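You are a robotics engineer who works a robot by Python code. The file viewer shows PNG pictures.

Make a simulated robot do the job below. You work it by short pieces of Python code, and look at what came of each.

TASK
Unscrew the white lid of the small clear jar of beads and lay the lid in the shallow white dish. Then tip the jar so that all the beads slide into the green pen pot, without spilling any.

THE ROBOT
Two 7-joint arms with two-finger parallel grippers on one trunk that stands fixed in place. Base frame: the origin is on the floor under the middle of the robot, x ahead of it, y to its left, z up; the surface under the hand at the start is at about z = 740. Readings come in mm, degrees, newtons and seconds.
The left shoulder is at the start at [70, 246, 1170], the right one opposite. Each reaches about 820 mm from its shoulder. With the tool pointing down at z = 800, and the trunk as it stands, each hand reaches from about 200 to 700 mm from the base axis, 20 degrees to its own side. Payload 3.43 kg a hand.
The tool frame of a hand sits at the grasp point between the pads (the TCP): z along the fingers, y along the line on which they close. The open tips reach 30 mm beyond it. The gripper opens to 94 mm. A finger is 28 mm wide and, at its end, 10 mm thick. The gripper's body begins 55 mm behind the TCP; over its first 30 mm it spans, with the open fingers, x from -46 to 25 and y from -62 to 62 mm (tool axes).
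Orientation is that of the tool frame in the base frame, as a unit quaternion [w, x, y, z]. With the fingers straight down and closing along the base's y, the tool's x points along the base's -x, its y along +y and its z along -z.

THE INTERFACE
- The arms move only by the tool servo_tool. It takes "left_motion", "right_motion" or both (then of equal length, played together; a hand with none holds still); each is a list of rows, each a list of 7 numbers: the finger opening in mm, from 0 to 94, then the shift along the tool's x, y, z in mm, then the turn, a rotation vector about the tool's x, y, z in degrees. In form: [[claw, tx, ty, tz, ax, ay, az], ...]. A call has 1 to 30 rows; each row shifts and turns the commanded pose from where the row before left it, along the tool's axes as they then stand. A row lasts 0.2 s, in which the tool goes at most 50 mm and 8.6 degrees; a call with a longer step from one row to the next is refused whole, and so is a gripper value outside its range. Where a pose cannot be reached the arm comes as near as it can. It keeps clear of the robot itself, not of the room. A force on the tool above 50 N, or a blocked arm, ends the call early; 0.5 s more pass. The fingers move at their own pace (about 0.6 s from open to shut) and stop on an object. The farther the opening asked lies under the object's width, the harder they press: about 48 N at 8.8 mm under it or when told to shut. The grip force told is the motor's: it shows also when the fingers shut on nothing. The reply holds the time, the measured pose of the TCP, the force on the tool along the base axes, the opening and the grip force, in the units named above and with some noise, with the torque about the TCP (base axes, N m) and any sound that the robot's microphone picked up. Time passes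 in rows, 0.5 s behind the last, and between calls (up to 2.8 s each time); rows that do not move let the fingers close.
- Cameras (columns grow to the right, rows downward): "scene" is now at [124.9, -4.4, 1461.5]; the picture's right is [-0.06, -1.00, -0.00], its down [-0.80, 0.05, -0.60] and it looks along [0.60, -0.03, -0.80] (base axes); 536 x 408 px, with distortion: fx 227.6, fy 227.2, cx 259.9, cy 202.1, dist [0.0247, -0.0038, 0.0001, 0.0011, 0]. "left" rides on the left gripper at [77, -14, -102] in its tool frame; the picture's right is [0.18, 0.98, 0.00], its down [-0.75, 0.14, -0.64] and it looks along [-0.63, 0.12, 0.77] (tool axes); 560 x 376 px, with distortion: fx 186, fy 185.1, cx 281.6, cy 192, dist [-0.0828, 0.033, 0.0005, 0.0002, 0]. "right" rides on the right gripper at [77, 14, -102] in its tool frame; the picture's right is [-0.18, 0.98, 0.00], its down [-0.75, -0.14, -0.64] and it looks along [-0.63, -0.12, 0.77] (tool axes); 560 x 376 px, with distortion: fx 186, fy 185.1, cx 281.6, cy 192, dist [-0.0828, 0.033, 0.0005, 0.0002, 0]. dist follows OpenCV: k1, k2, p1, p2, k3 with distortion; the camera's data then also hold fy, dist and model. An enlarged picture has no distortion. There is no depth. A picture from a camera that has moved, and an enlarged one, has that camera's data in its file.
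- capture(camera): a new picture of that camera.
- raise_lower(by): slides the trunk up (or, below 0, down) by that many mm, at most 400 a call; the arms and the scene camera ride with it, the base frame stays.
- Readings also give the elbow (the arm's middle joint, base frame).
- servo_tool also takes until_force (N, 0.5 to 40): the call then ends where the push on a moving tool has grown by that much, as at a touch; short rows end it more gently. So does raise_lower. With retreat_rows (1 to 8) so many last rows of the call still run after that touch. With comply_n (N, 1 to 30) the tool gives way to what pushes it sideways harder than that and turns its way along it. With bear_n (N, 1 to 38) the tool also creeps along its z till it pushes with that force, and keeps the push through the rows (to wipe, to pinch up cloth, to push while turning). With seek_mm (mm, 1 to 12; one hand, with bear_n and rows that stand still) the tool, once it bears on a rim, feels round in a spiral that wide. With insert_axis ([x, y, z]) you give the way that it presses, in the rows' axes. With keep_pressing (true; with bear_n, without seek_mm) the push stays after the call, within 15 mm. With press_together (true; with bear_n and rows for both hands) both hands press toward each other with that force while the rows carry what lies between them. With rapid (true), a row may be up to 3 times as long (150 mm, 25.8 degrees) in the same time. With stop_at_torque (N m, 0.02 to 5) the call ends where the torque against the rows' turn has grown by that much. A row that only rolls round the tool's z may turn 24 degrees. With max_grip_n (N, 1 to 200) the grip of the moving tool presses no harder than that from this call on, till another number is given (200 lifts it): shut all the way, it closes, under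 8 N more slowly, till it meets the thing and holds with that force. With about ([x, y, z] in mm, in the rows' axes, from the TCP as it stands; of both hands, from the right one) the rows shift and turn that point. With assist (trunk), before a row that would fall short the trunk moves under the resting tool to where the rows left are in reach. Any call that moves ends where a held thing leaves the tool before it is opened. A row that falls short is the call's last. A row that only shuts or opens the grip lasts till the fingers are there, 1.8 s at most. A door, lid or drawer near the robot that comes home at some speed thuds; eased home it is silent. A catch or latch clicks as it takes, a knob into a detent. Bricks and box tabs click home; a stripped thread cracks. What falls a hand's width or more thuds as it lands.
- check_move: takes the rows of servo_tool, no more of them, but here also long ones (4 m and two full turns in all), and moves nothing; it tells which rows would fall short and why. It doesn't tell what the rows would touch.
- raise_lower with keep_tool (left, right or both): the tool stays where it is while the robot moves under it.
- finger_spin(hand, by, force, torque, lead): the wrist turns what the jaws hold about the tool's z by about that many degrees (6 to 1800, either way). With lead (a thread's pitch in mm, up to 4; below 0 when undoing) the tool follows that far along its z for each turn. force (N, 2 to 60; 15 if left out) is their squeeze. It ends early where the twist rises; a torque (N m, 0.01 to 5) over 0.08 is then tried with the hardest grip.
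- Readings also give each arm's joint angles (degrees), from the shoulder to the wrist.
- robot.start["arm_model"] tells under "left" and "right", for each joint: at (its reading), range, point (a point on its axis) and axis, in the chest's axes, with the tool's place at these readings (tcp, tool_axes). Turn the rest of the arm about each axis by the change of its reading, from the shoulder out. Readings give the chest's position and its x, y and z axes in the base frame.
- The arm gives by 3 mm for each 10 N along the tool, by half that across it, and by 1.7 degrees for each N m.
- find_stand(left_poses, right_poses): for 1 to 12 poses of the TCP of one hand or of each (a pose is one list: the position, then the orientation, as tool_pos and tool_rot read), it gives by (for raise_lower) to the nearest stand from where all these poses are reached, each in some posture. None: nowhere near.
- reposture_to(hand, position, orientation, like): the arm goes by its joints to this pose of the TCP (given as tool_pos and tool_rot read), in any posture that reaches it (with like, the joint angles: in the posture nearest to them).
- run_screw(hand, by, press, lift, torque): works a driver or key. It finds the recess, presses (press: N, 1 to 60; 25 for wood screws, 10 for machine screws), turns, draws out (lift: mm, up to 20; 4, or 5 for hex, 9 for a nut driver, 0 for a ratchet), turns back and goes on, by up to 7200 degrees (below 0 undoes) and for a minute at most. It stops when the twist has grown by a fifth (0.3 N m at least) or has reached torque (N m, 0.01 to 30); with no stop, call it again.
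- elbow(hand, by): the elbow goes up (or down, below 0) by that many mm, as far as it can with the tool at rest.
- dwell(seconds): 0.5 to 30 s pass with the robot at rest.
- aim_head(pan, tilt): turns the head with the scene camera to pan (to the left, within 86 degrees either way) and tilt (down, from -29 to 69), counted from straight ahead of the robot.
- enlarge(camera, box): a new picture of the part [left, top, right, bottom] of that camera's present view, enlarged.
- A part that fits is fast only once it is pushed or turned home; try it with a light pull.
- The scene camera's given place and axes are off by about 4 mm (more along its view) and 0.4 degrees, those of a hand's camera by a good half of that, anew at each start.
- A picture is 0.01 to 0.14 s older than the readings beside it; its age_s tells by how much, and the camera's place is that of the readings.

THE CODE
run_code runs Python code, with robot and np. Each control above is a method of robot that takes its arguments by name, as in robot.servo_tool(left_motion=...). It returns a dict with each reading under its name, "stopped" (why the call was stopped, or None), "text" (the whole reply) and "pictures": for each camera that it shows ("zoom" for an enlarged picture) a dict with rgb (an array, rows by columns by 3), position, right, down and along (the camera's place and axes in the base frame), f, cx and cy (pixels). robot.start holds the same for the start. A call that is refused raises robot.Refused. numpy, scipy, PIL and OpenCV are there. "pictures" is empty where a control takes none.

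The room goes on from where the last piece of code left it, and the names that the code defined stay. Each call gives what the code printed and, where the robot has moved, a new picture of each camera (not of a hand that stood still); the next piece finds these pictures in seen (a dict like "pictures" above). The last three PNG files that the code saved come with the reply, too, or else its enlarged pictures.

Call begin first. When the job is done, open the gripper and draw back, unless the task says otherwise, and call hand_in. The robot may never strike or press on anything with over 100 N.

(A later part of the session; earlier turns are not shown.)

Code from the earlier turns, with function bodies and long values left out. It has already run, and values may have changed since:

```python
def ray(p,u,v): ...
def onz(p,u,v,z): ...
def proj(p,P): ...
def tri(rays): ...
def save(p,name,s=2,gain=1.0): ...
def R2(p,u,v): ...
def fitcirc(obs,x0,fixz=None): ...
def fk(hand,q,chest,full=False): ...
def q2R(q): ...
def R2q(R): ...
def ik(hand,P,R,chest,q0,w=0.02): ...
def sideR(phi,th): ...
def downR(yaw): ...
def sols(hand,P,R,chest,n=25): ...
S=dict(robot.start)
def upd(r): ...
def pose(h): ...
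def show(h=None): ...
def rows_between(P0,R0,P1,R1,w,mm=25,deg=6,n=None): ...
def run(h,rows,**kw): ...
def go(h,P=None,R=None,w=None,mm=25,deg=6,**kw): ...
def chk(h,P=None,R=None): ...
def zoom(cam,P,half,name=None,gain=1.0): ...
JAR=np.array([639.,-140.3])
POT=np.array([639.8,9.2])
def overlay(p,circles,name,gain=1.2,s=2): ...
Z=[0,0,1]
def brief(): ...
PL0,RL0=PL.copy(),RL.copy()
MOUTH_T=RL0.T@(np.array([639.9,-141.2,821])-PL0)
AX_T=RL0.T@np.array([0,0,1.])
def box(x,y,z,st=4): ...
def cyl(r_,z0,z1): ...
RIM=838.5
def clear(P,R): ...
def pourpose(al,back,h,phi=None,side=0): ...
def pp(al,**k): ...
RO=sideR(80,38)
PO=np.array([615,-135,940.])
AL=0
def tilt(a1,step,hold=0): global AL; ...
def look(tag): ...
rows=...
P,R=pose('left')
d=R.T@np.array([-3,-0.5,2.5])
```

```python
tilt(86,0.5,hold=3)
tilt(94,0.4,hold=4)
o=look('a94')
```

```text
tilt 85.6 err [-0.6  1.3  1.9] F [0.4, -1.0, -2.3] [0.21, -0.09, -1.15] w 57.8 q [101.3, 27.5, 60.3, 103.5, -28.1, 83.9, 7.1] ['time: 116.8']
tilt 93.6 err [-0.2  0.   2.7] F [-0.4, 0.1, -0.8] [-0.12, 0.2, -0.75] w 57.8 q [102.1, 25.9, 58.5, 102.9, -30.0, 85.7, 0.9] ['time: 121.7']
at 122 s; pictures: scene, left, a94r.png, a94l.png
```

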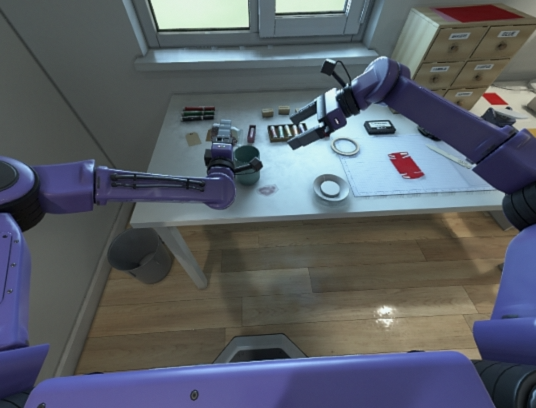

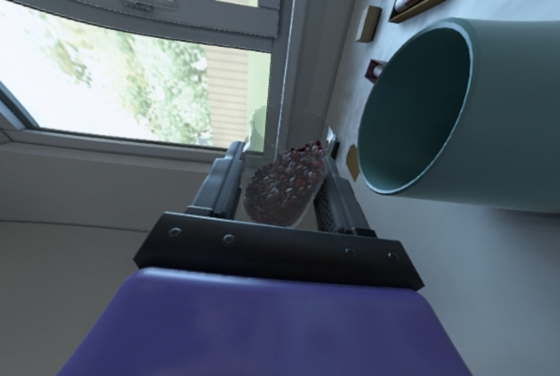

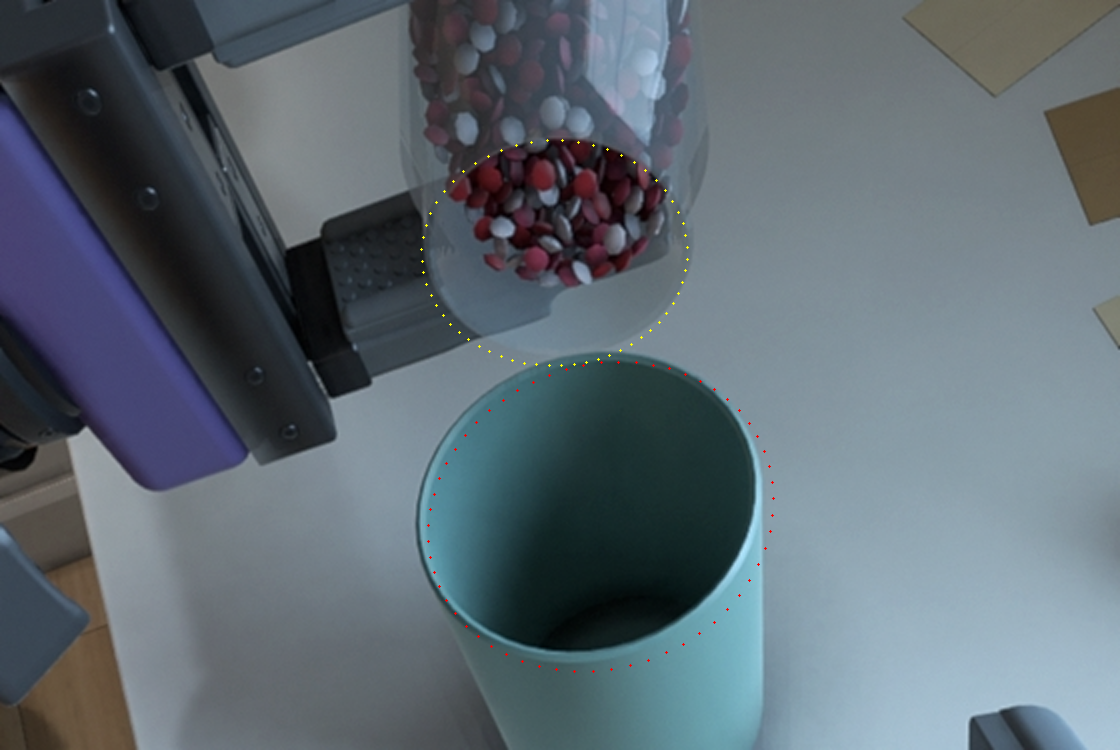

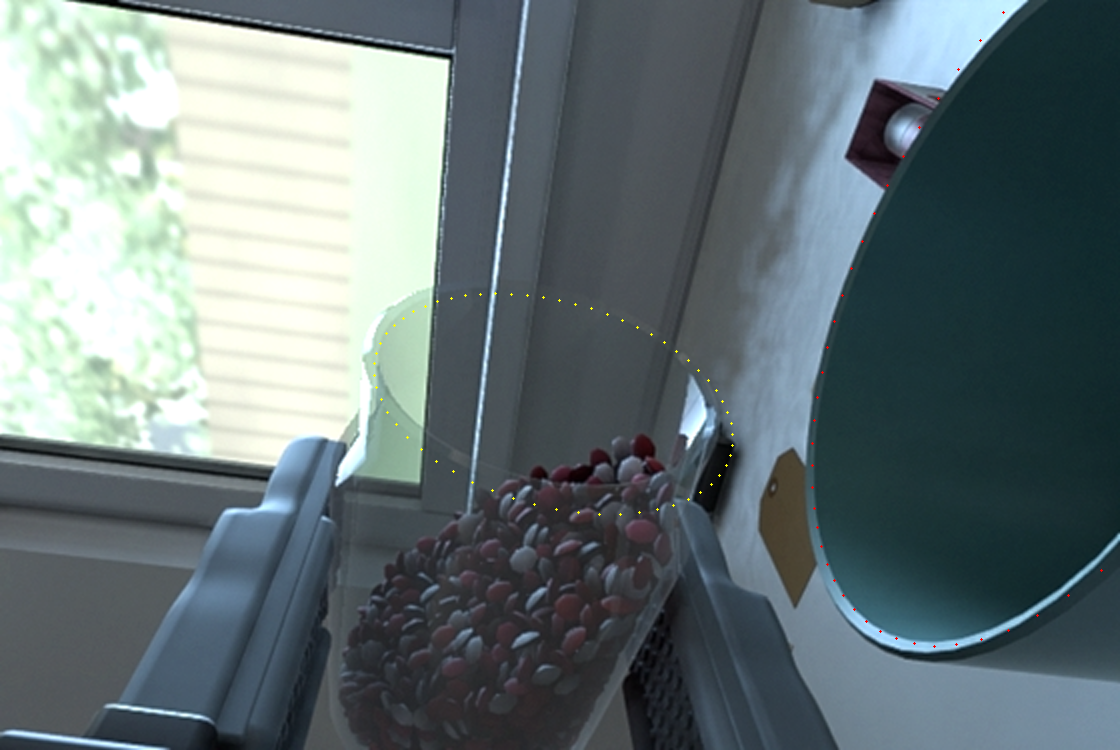

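```python
P,R=pose('left');d=R.T@np.array([-0.7,-1.5,-3]);run('left',[[46,*(d/2),0,0,0]]*2)
tilt(101,0.3,hold=3)
o=look('a101')
tilt(108,0.3,hold=4)
o=look('a108')
```

```text
tilt 101.1 err [-0.4 -2.  -1.8] F [0.8, 0.2, -0.9] [0.1, -0.18, -1.22] w 58.3 q [103.2, 23.5, 55.7, 102.0, -31.2, 87.5, -3.8] ['time: 128.0']
tilt 107.9 err [ 1.6 -3.1 -1.5] F [0.9, -0.1, -1.1] [0.08, 0.17, -0.92] w 57.8 q [104.6, 21.3, 53.4, 101.2, -31.9, 88.6, -8.3] ['time: 135.3']
at 135 s; pictures: scene, left, a101l.png, a108r.png, a108l.png
```

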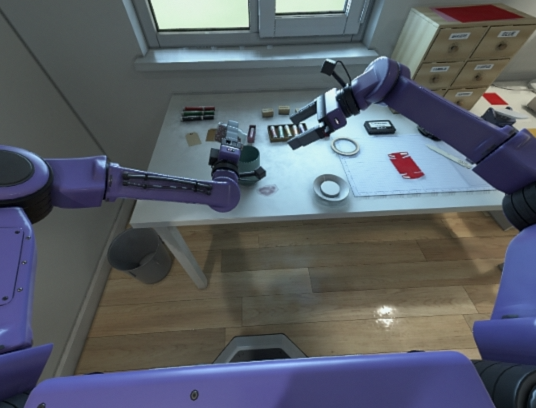

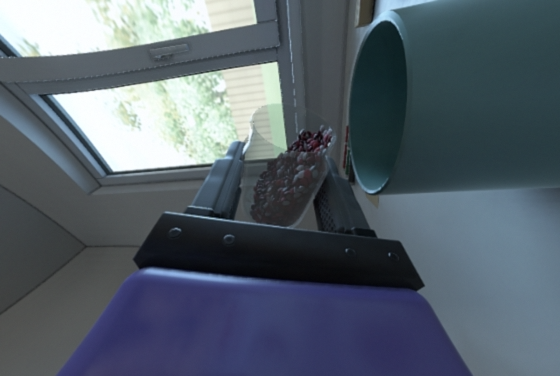

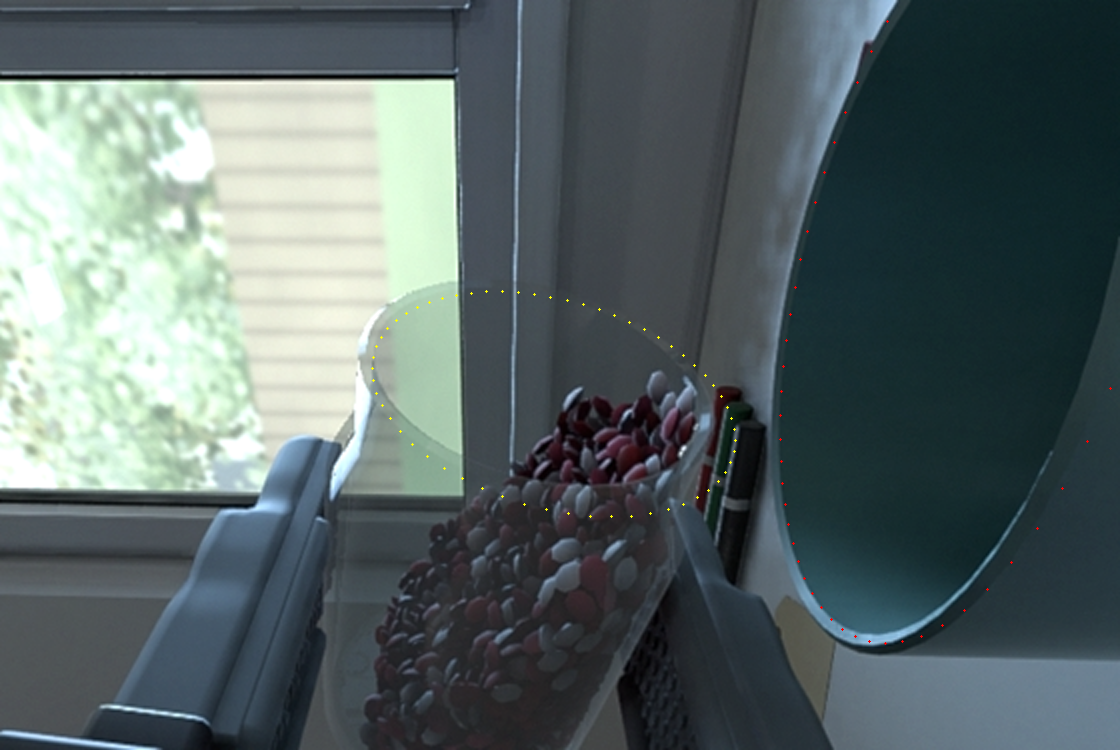

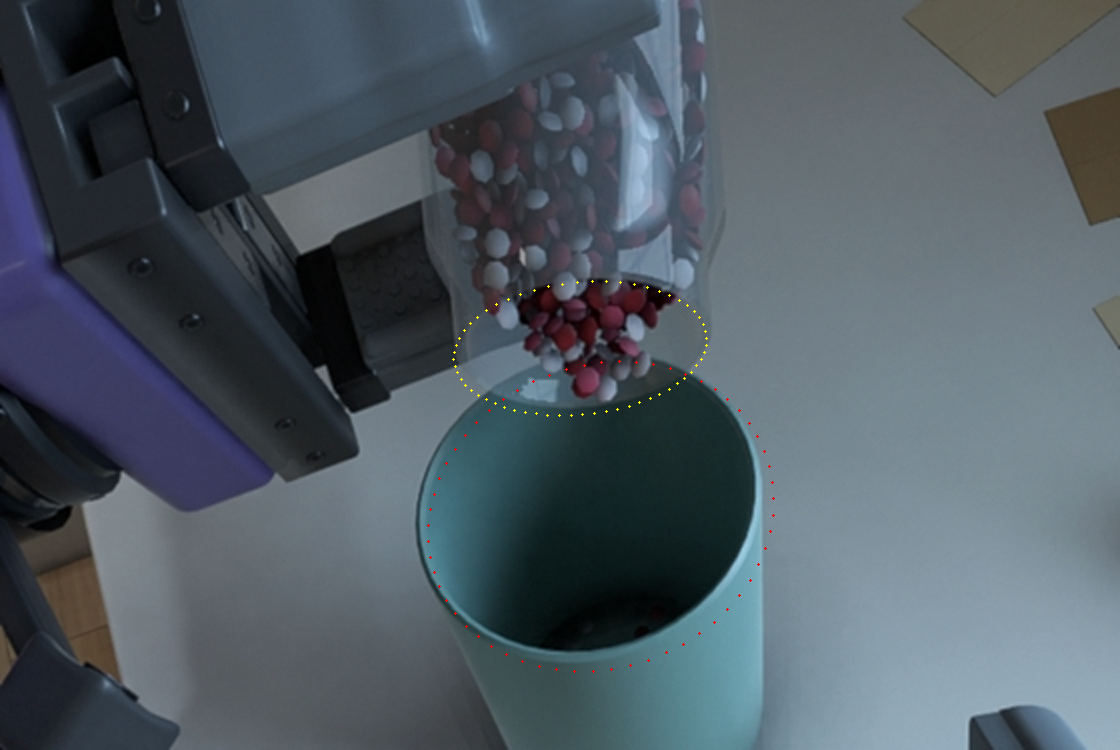

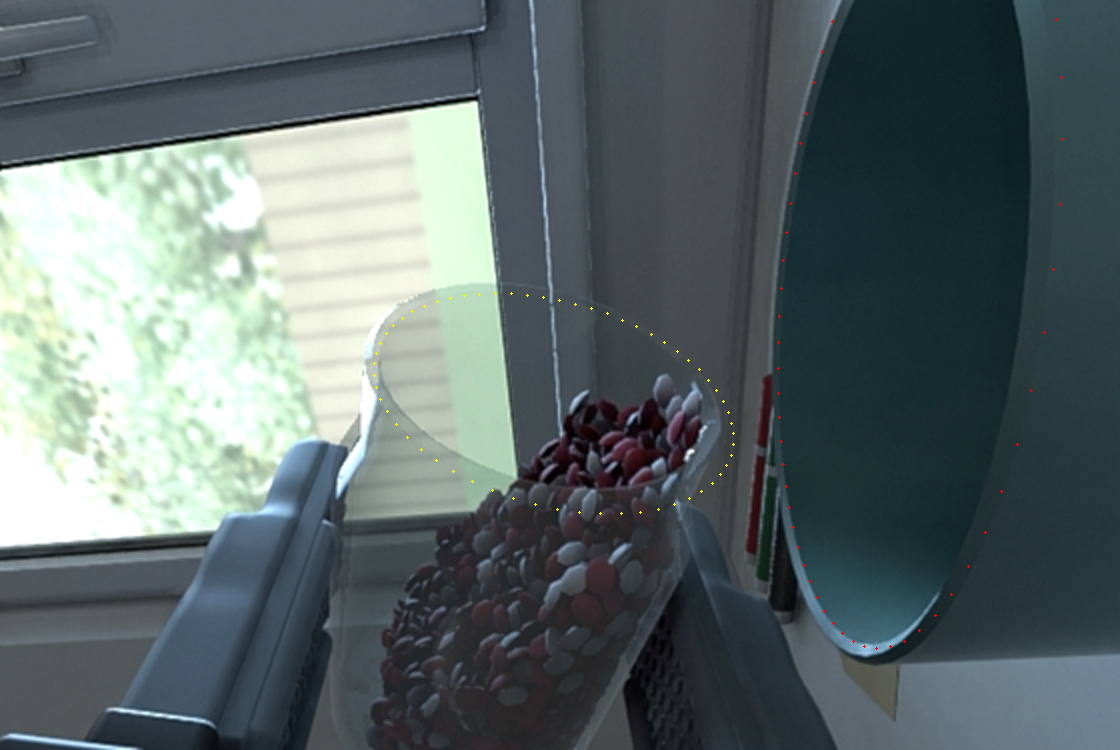

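```python
tilt(115,0.3,hold=5)
o=look('a115')
tilt(122,0.3,hold=5)
o=look('a122')
```

```text
tilt 115.3 err [ 1.4 -3.6 -2.9] F [1.0, -0.7, -0.2] [0.05, 0.0, -0.47] w 57.8 q [105.9, 18.9, 50.9, 100.4, -32.7, 89.9, -13.1] ['time: 141.2']
tilt 122.1 err [ 2.4 -2.8 -2.7] F [-0.2, 0.1, -0.6] [-0.01, 0.15, -0.72] w 57.8 q [107.3, 16.9, 48.8, 100.0, -32.6, 91.0, -17.8] ['time: 147.1']
at 147 s; pictures: scene, left, a115l.png, a122r.png, a122l.png
```

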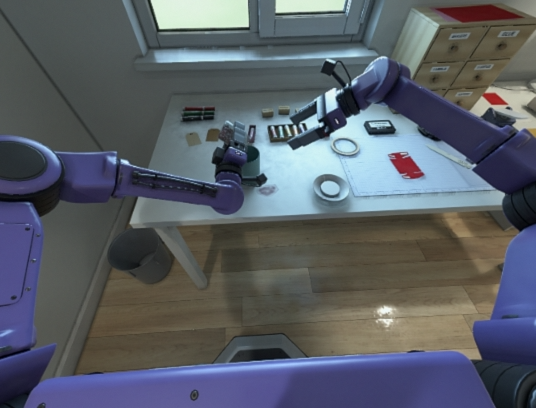

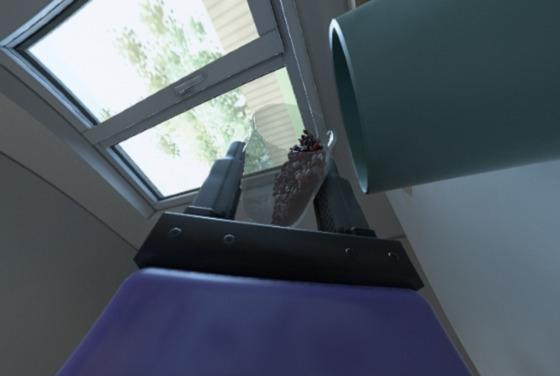

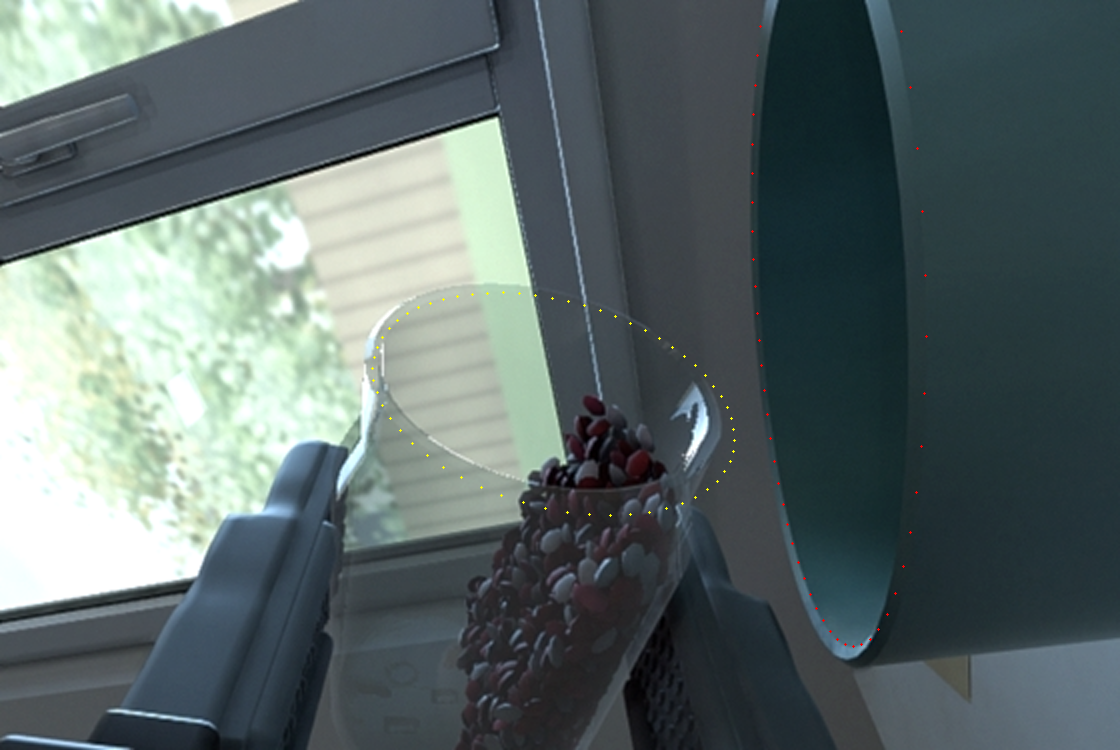

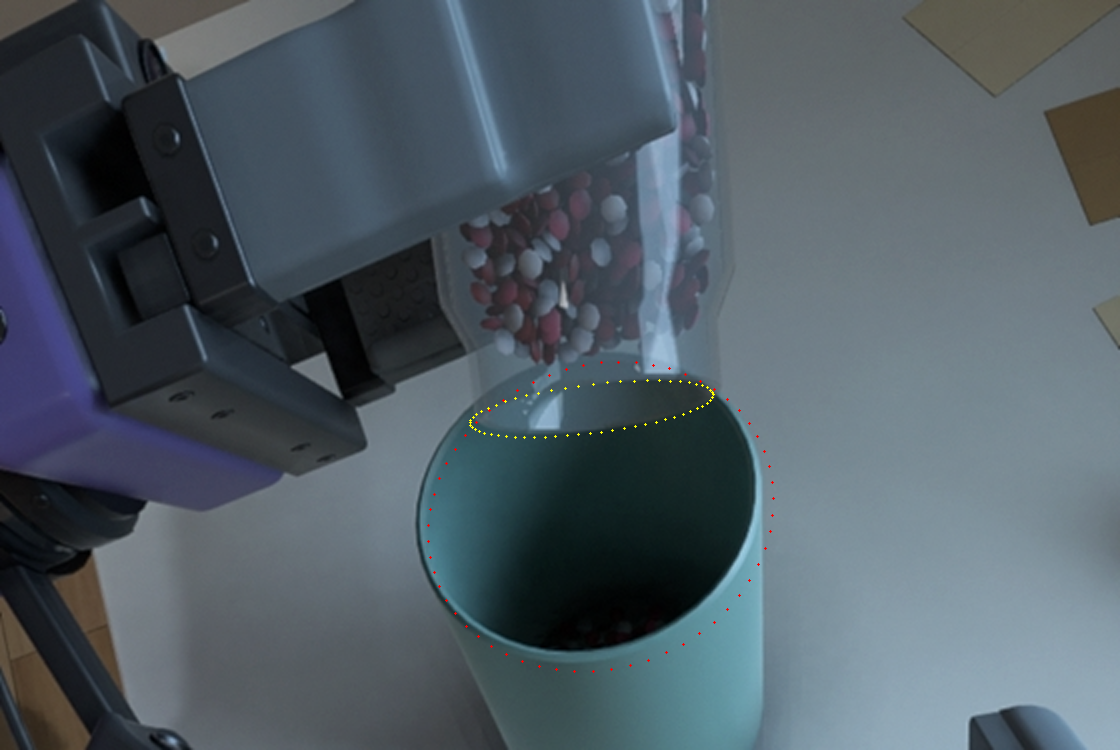

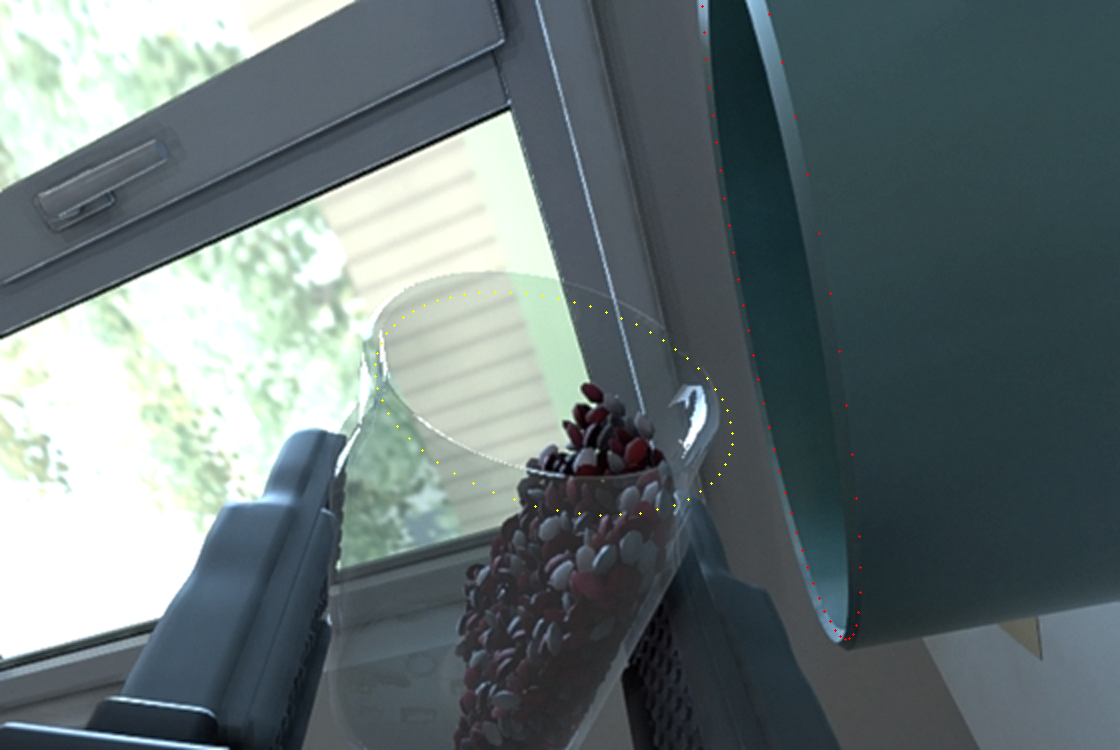

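```python
P,R=pose('left');d=R.T@np.array([-2,0.5,0]);run('left',[[46,*(d/2),0,0,0]]*2)
tilt(129,0.3,hold=5)
tilt(136,0.3,hold=5)
o=look('a136')
tilt(143,0.3,hold=5)
o=look('a143')
print(clear(*pose('left')))
```

```text
tilt 129.3 err [ 2.1 -1.9 -3.3] F [0.9, -0.4, -1.2] [-0.03, -0.02, -0.38] w 57.0 q [108.6, 15.5, 47.0, 100.1, -33.2, 91.6, -23.2] ['time: 153.8']
tilt 136.3 err [ 2.7 -2.3 -3.8] F [-0.7, 0.0, -0.6] [0.05, 0.08, -0.28] w 57.0 q [109.7, 13.3, 44.7, 99.5, -33.7, 92.4, -27.6] ['time: 159.7']
tilt 143.4 err [ 3.2 -1.5 -1.8] F [-0.4, 0.5, -0.1] [0.29, -0.02, -0.08] w 57.0 q [111.2, 11.3, 42.6, 99.1, -33.6, 92.6, -32.0] ['time: 165.6']
{'jar': (12, 103), 'fing': (16, 103), 'body': (16, 70), 'cam': (42, 39), 'wrist': (77, 53)}
at 166 s; pictures: scene, left, a136l.png, a143r.png, a143l.png
```

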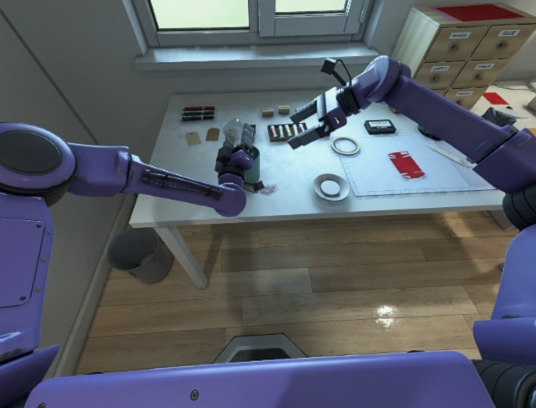

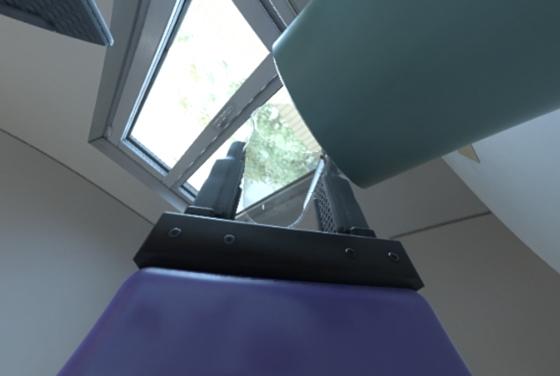

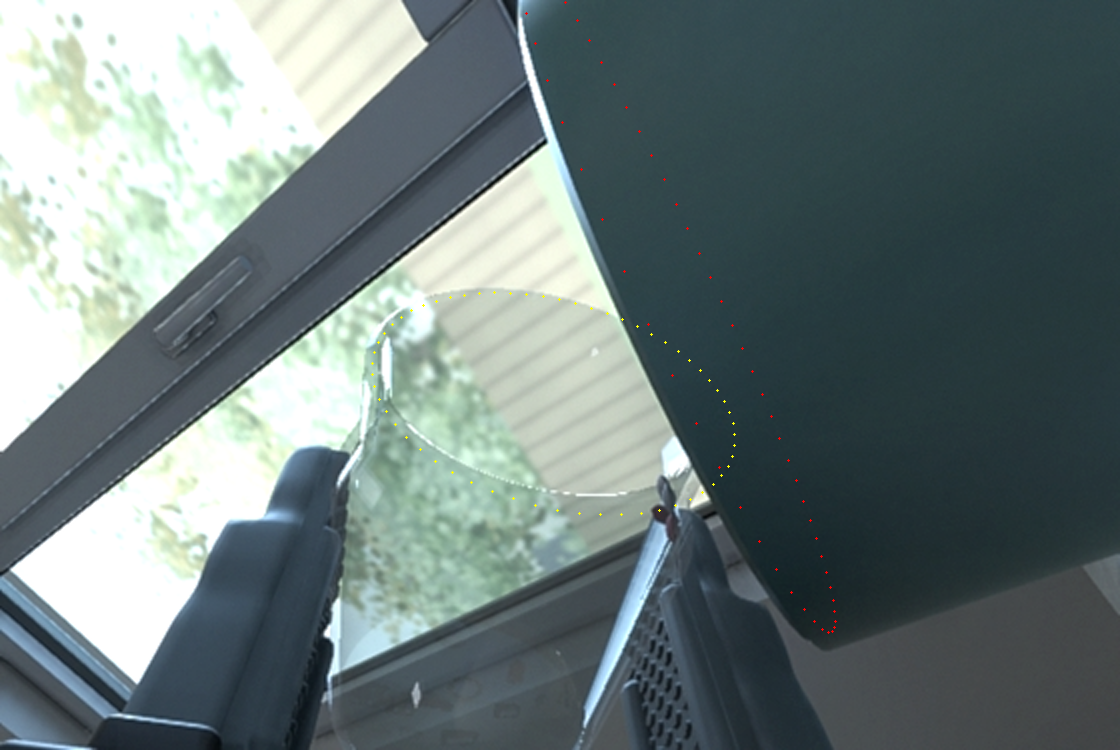

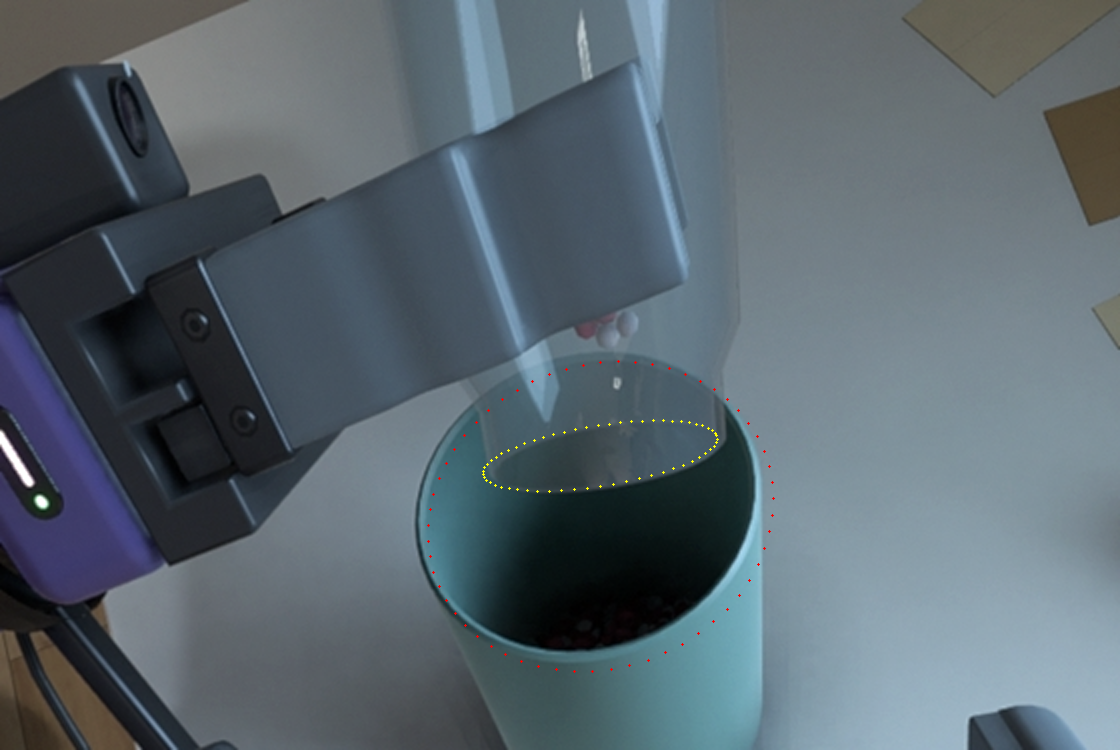

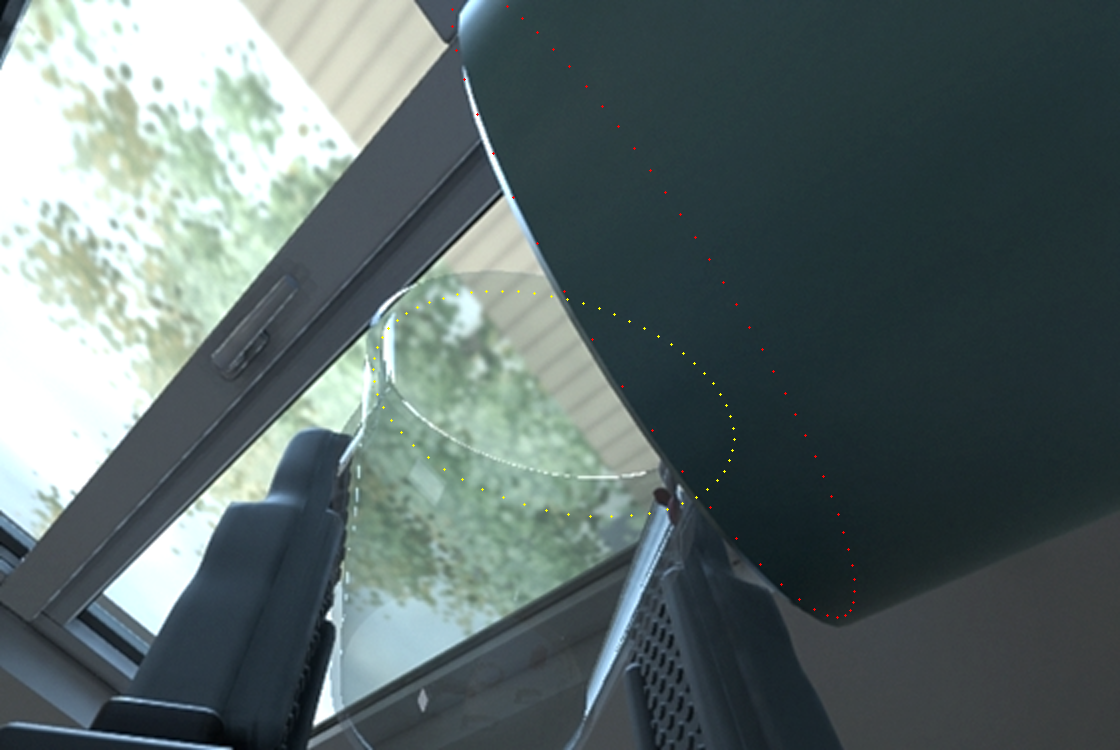

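```python
P,R=pose('left');d=R.T@np.array([-3,0,1]);run('left',[[46,*(d/2),0,0,0]]*2)
tilt(153,0.5,hold=5)
o=look('a153')
tilt(163,0.5,hold=6)
o=look('a163')
print(clear(*pose('left')));show('left')
```

```text
tilt 153.7 err [-0.6 -2.4 -1. ] F [0.4, -0.6, -1.1] [-0.02, -0.13, -0.19] w 57.0 q [113.5, 8.4, 39.5, 99.6, -33.4, 93.2, -38.7] ['time: 171.4']
tilt 163.3 err [-0.1 -1.9 -1.3] F [0.2, 0.4, 0.4] [-0.02, 0.0, -0.35] w 57.0 q [115.0, 6.0, 37.2, 99.2, -33.5, 93.0, -45.1] ['time: 176.7']
{'jar': (17, 105), 'fing': (24, 113), 'body': (18, 80), 'cam': (37, 20), 'wrist': (79, 45)}
left P [634.2  17.5 890.3] z [ 0.96 -0.2   0.2 ] x [ 0.12 -0.32 -0.94] F [0.2, 0.4, 0.4] M [-0.02, 0.0, 0.01] w 57.0 g 46.1 q [115.0, 6.0, 37.2, 99.2, -33.5, 93.0, -45.1] elb [342.2, 259.5, 1096.8]
t 176.7 stopped None chest [-0.3, 0.7, 995.7]
at 177 s; pictures: scene, left, a153l.png, a163r.png, a163l.png
```

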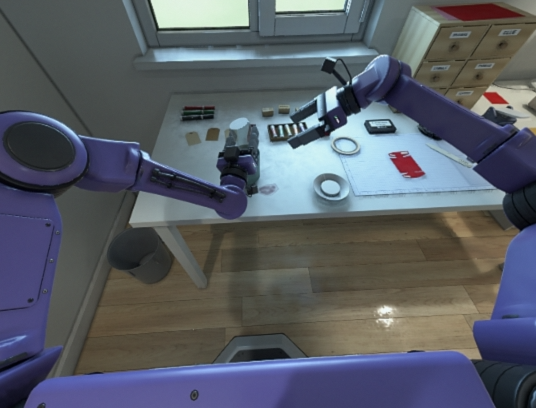

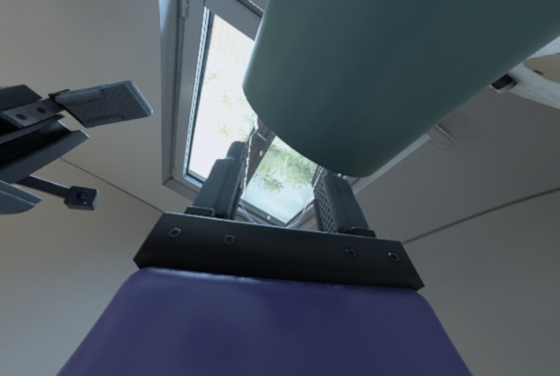

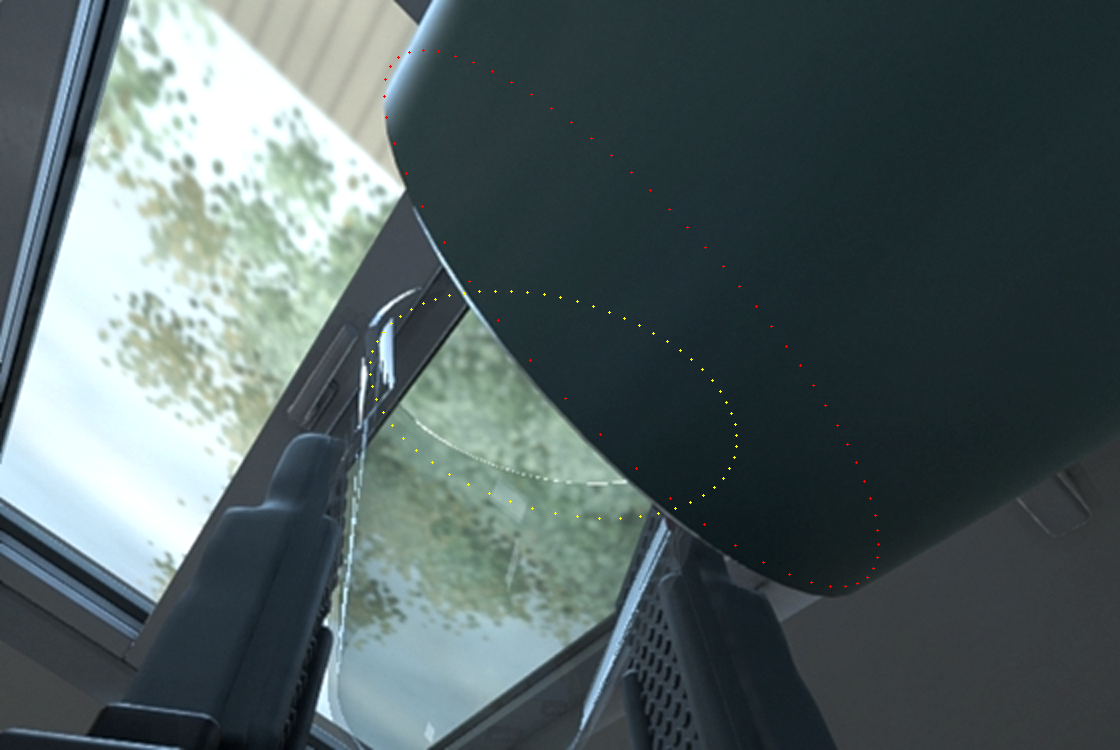

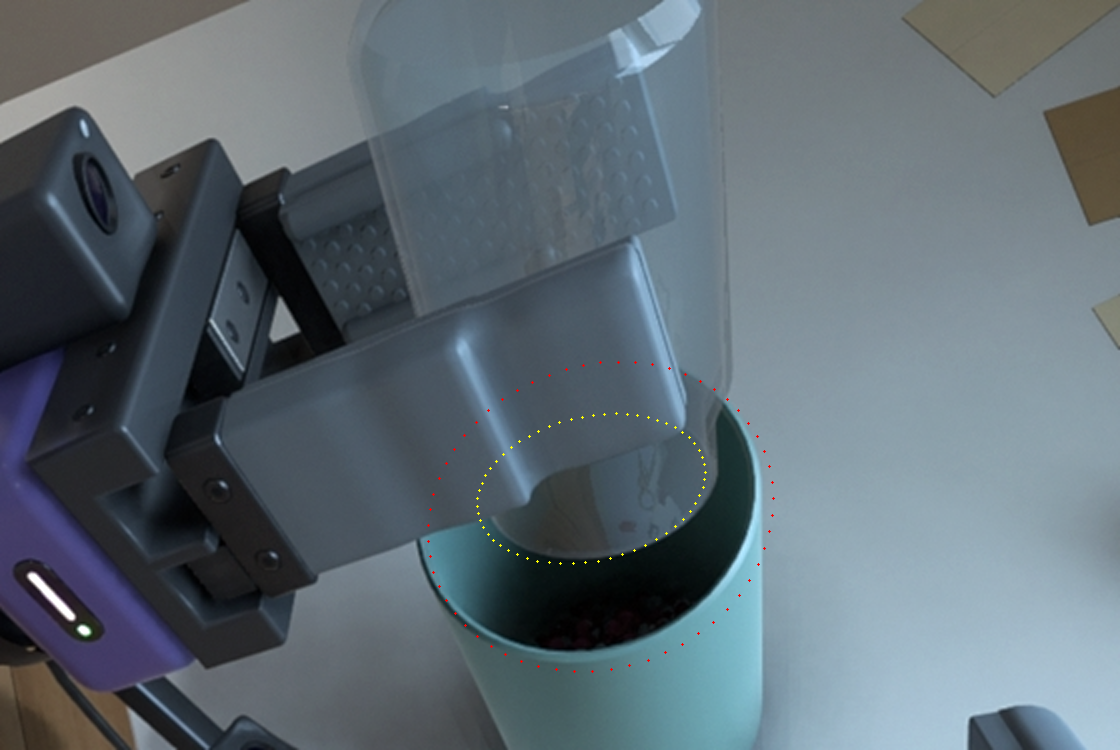

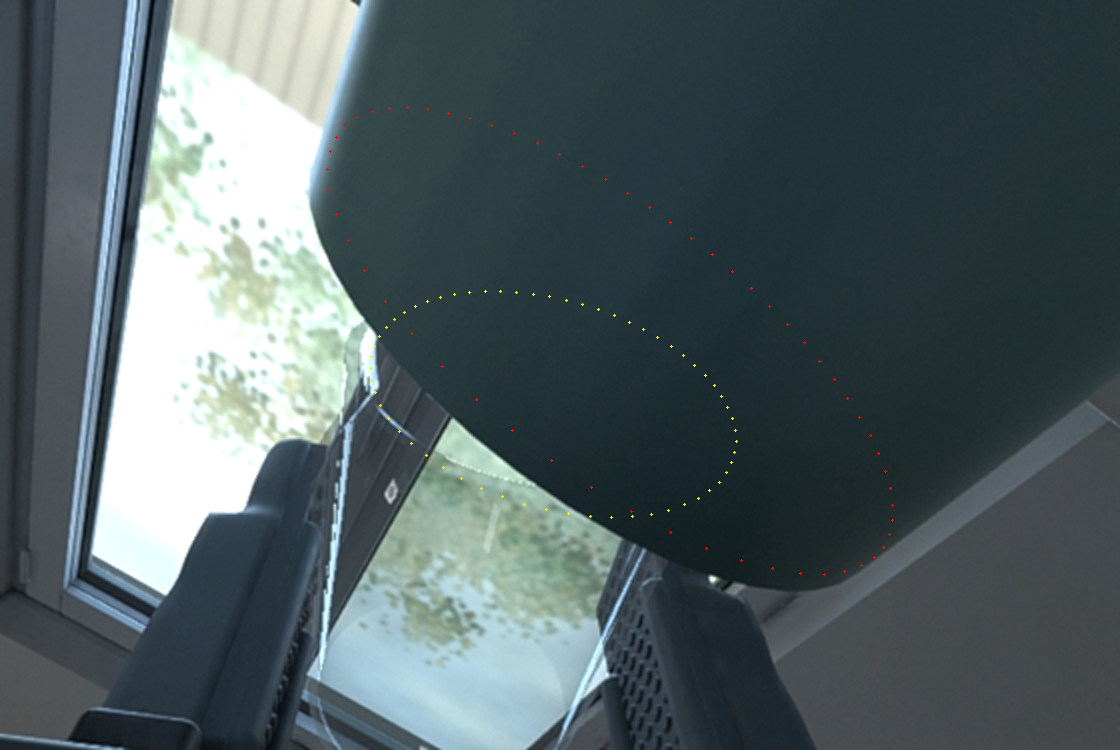

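```python
upd(robot.dwell(seconds=1.5))
P,R=pose('left');d=R.T@np.array([0,0,2]);run('left',[[46,*d,0,0,0]])
tilt(120,1.5,hold=2)
o=look('b120')
```

```text
tilt 120.7 err [ 0.7 -3.1  1.7] F [-0.4, 0.2, -0.2] [0.05, -0.15, -0.76] w 57.0 q [108.5, 17.9, 49.5, 101.2, -31.4, 90.3, -17.3] ['time: 185.2']
at 185 s; pictures: scene, left, b120r.png, b120l.png
```

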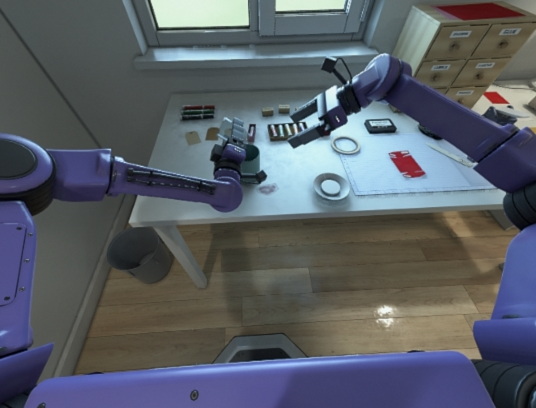

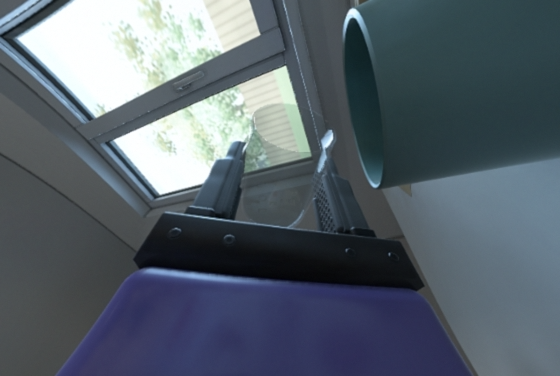

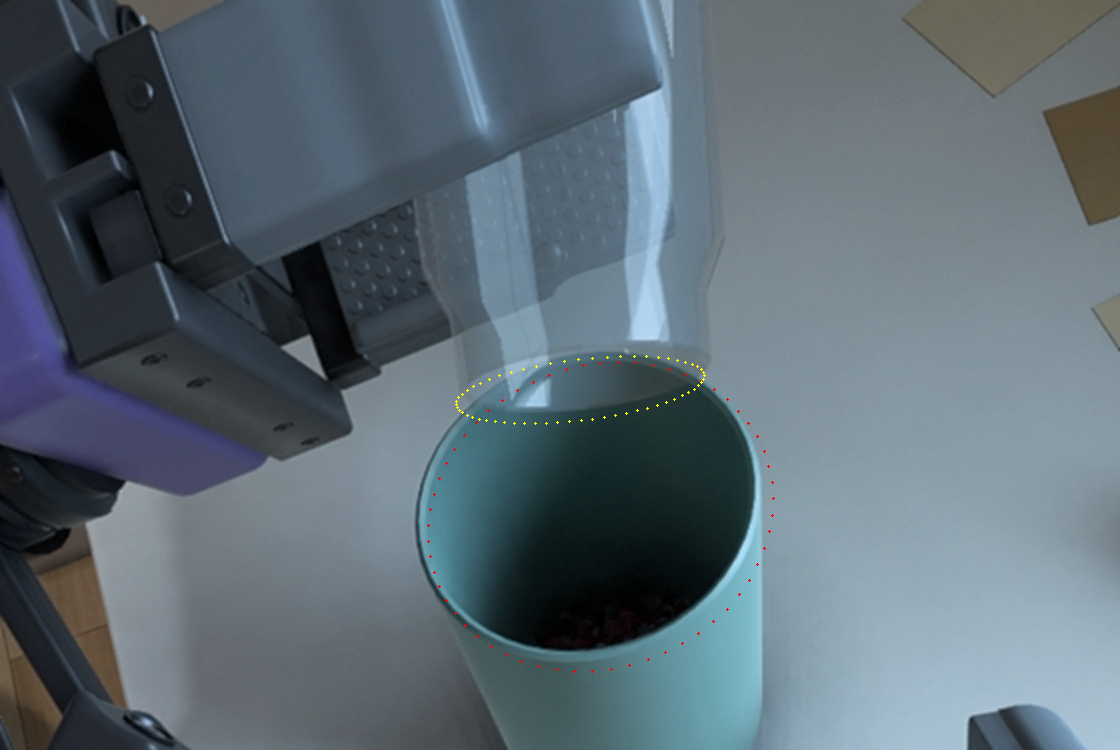

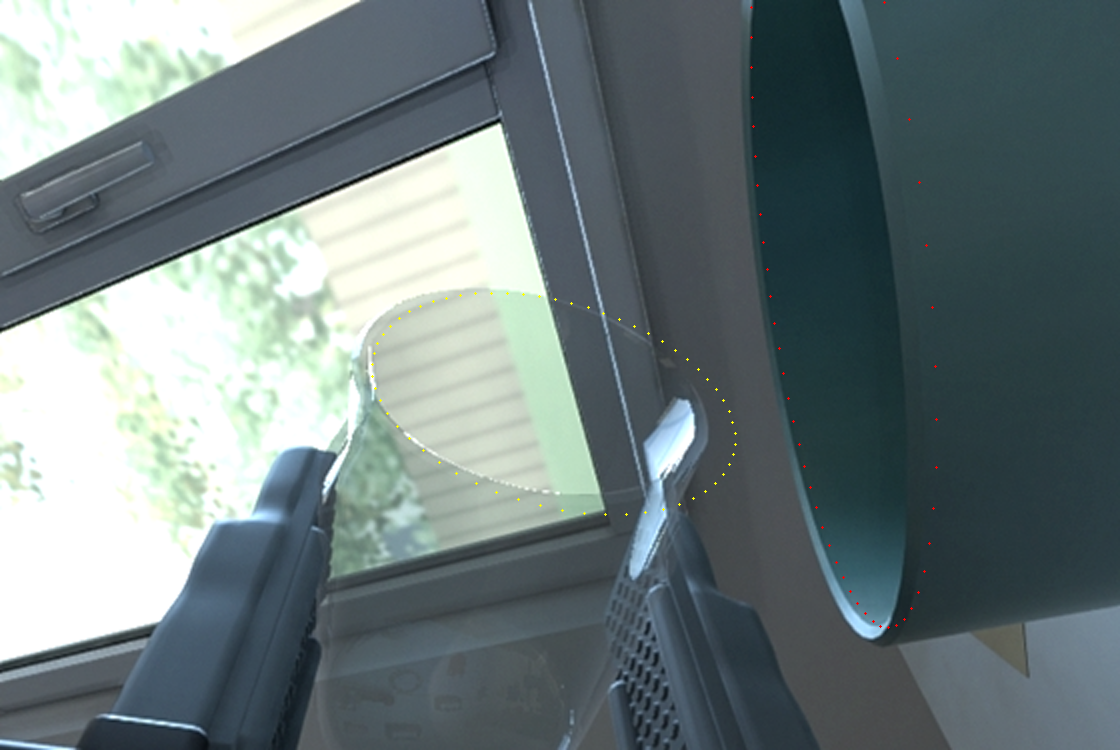

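```python
P,R=pose('left');d=R.T@np.array([0,2,8]);run('left',[[46,*(d/2),0,0,0]]*2)
tilt(0,4.5,hold=1)
chk('right',[600,-290,990],RO)
go('right',[600,-290,990],RO);show('right')
go('left',PL0+[0,0,135],RL0,mm=18);show('left')
go('left',PL0+[0,0,15],RL0,mm=15);show('left')
e1_=zoom('left',np.r_[JAR,790],130,'e1.png',1.1)
```

```text
tilt 0.5 err [-0.6 -2.  11.1] F [-0.2, -0.8, -0.2] [0.05, -0.15, -0.76] w 57.0 q [84.7, 39.8, 90.9, 107.1, -7.5, 62.4, 65.1] ['time: 191.9']
every row is in reach
right P [ 599.7 -291.7  989.5] z [ 0.14  0.78 -0.62] x [0.1  0.61 0.79] F [-0.4, 0.2, -0.4] M [0.0, 0.01, -0.01] w 93.6 g 0.2 q [103.9, 57.1, 87.7, 68.0, 112.1, 97.2, -97.5] elb [246.7, -474.6, 1038.8]
t 193.7 stopped None chest [0.2, -0.5, 995.3]
left P [ 632.6 -135.   916.2] z [ 0.89 -0.41 -0.2 ] x [ 0.18 -0.09  0.98] F [-0.6, 0.4, -1.0] M [0.02, 0.01, 0.03] w 57.0 g 45.8 q [83.4, 8.9, 90.1, 85.5, -9.2, 61.0, 65.8] elb [361.6, 262.6, 967.3]
t 196.6 stopped None chest [1.1, 0.0, 999.2]
left P [ 632.8 -136.3  795.7] z [ 0.89 -0.42 -0.21] x [ 0.19 -0.09  0.98] F [-0.7, 0.5, -1.2] M [-0.03, -0.03, 0.01] w 57.0 g 45.7 q [71.4, 6.3, 85.1, 77.6, -25.0, 55.5, 78.7] elb [344.5, 249.8, 907.3]
t 198.6 stopped None chest [1.1, 0.1, 999.2]
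at 199 s; pictures: scene, right, left, e1.png
```

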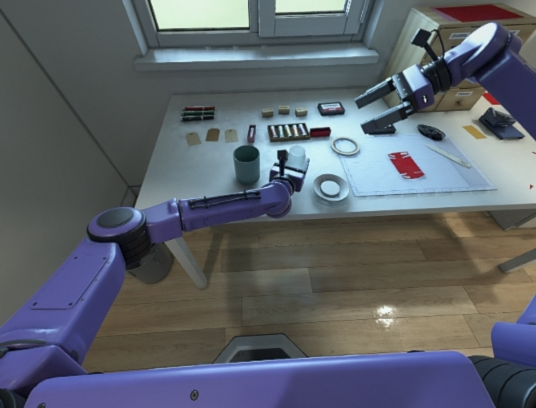

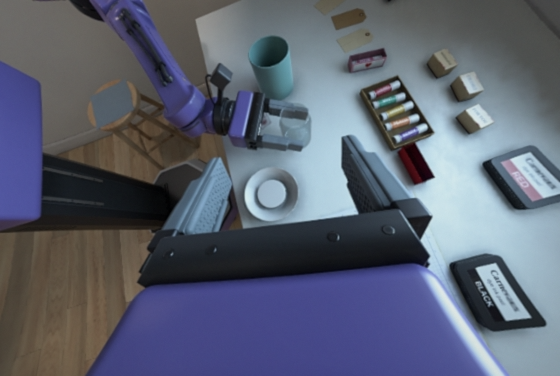

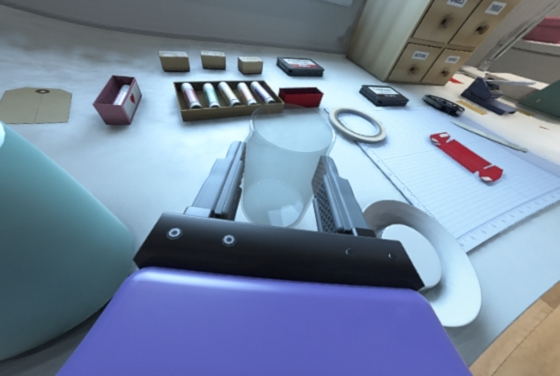

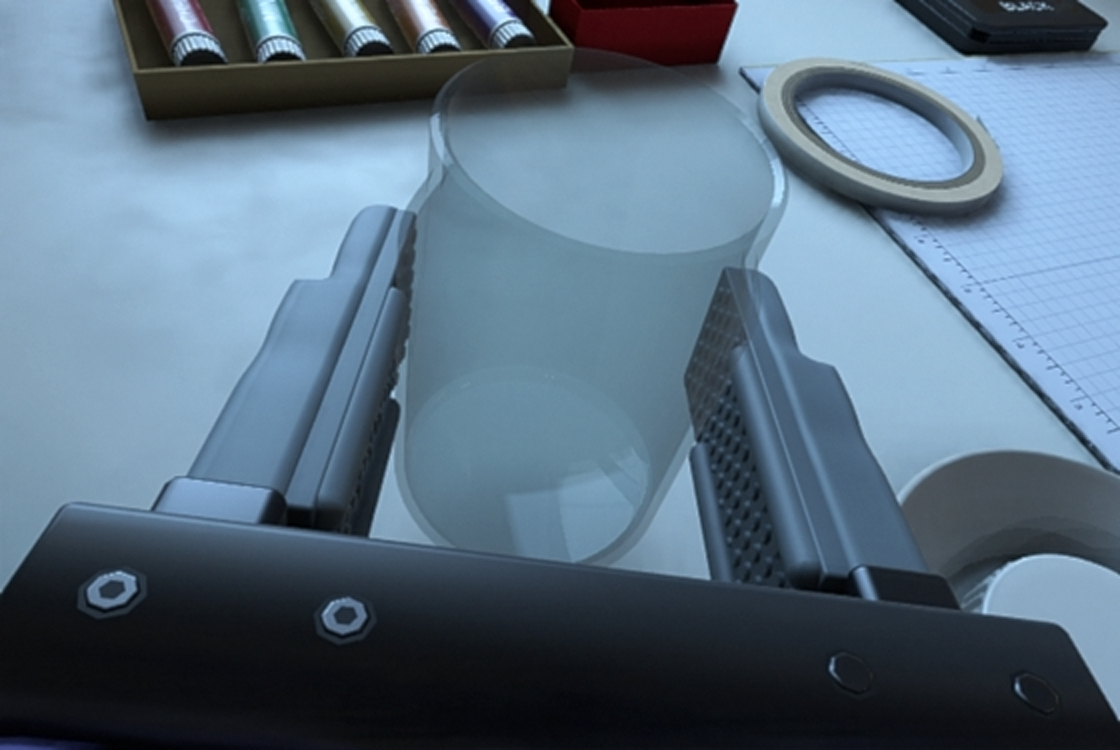

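```python
P,R=pose('left');d=R.T@np.array([0,0,-1.0])
r=run('left',[[46,*d,0,0,0]]*20,until_force=3);show('left')
```

```text
STOPPED stopped in row 17 (left hand): the force on the tool changed by as much as was asked; the commanded pose now lies on the row's line, as far along as the tool got
left P [ 633.2 -138.5  782.9] z [ 0.89 -0.42 -0.2 ] x [ 0.18 -0.09  0.98] F [-0.1, -0.3, 1.7] M [0.03, -0.04, 0.04] w 57.0 g 45.0 q [70.0, 5.6, 84.6, 75.8, -27.2, 54.5, 80.7] elb [342.3, 244.0, 895.8]
t 202.5 stopped stopped in row 17 (left hand): the force on the tool changed by as much as was asked; the commanded pose now lies on the row's line, as far along as the tool got chest [0.8, 0.1, 999.2]
at 202 s; pictures: scene, left
```

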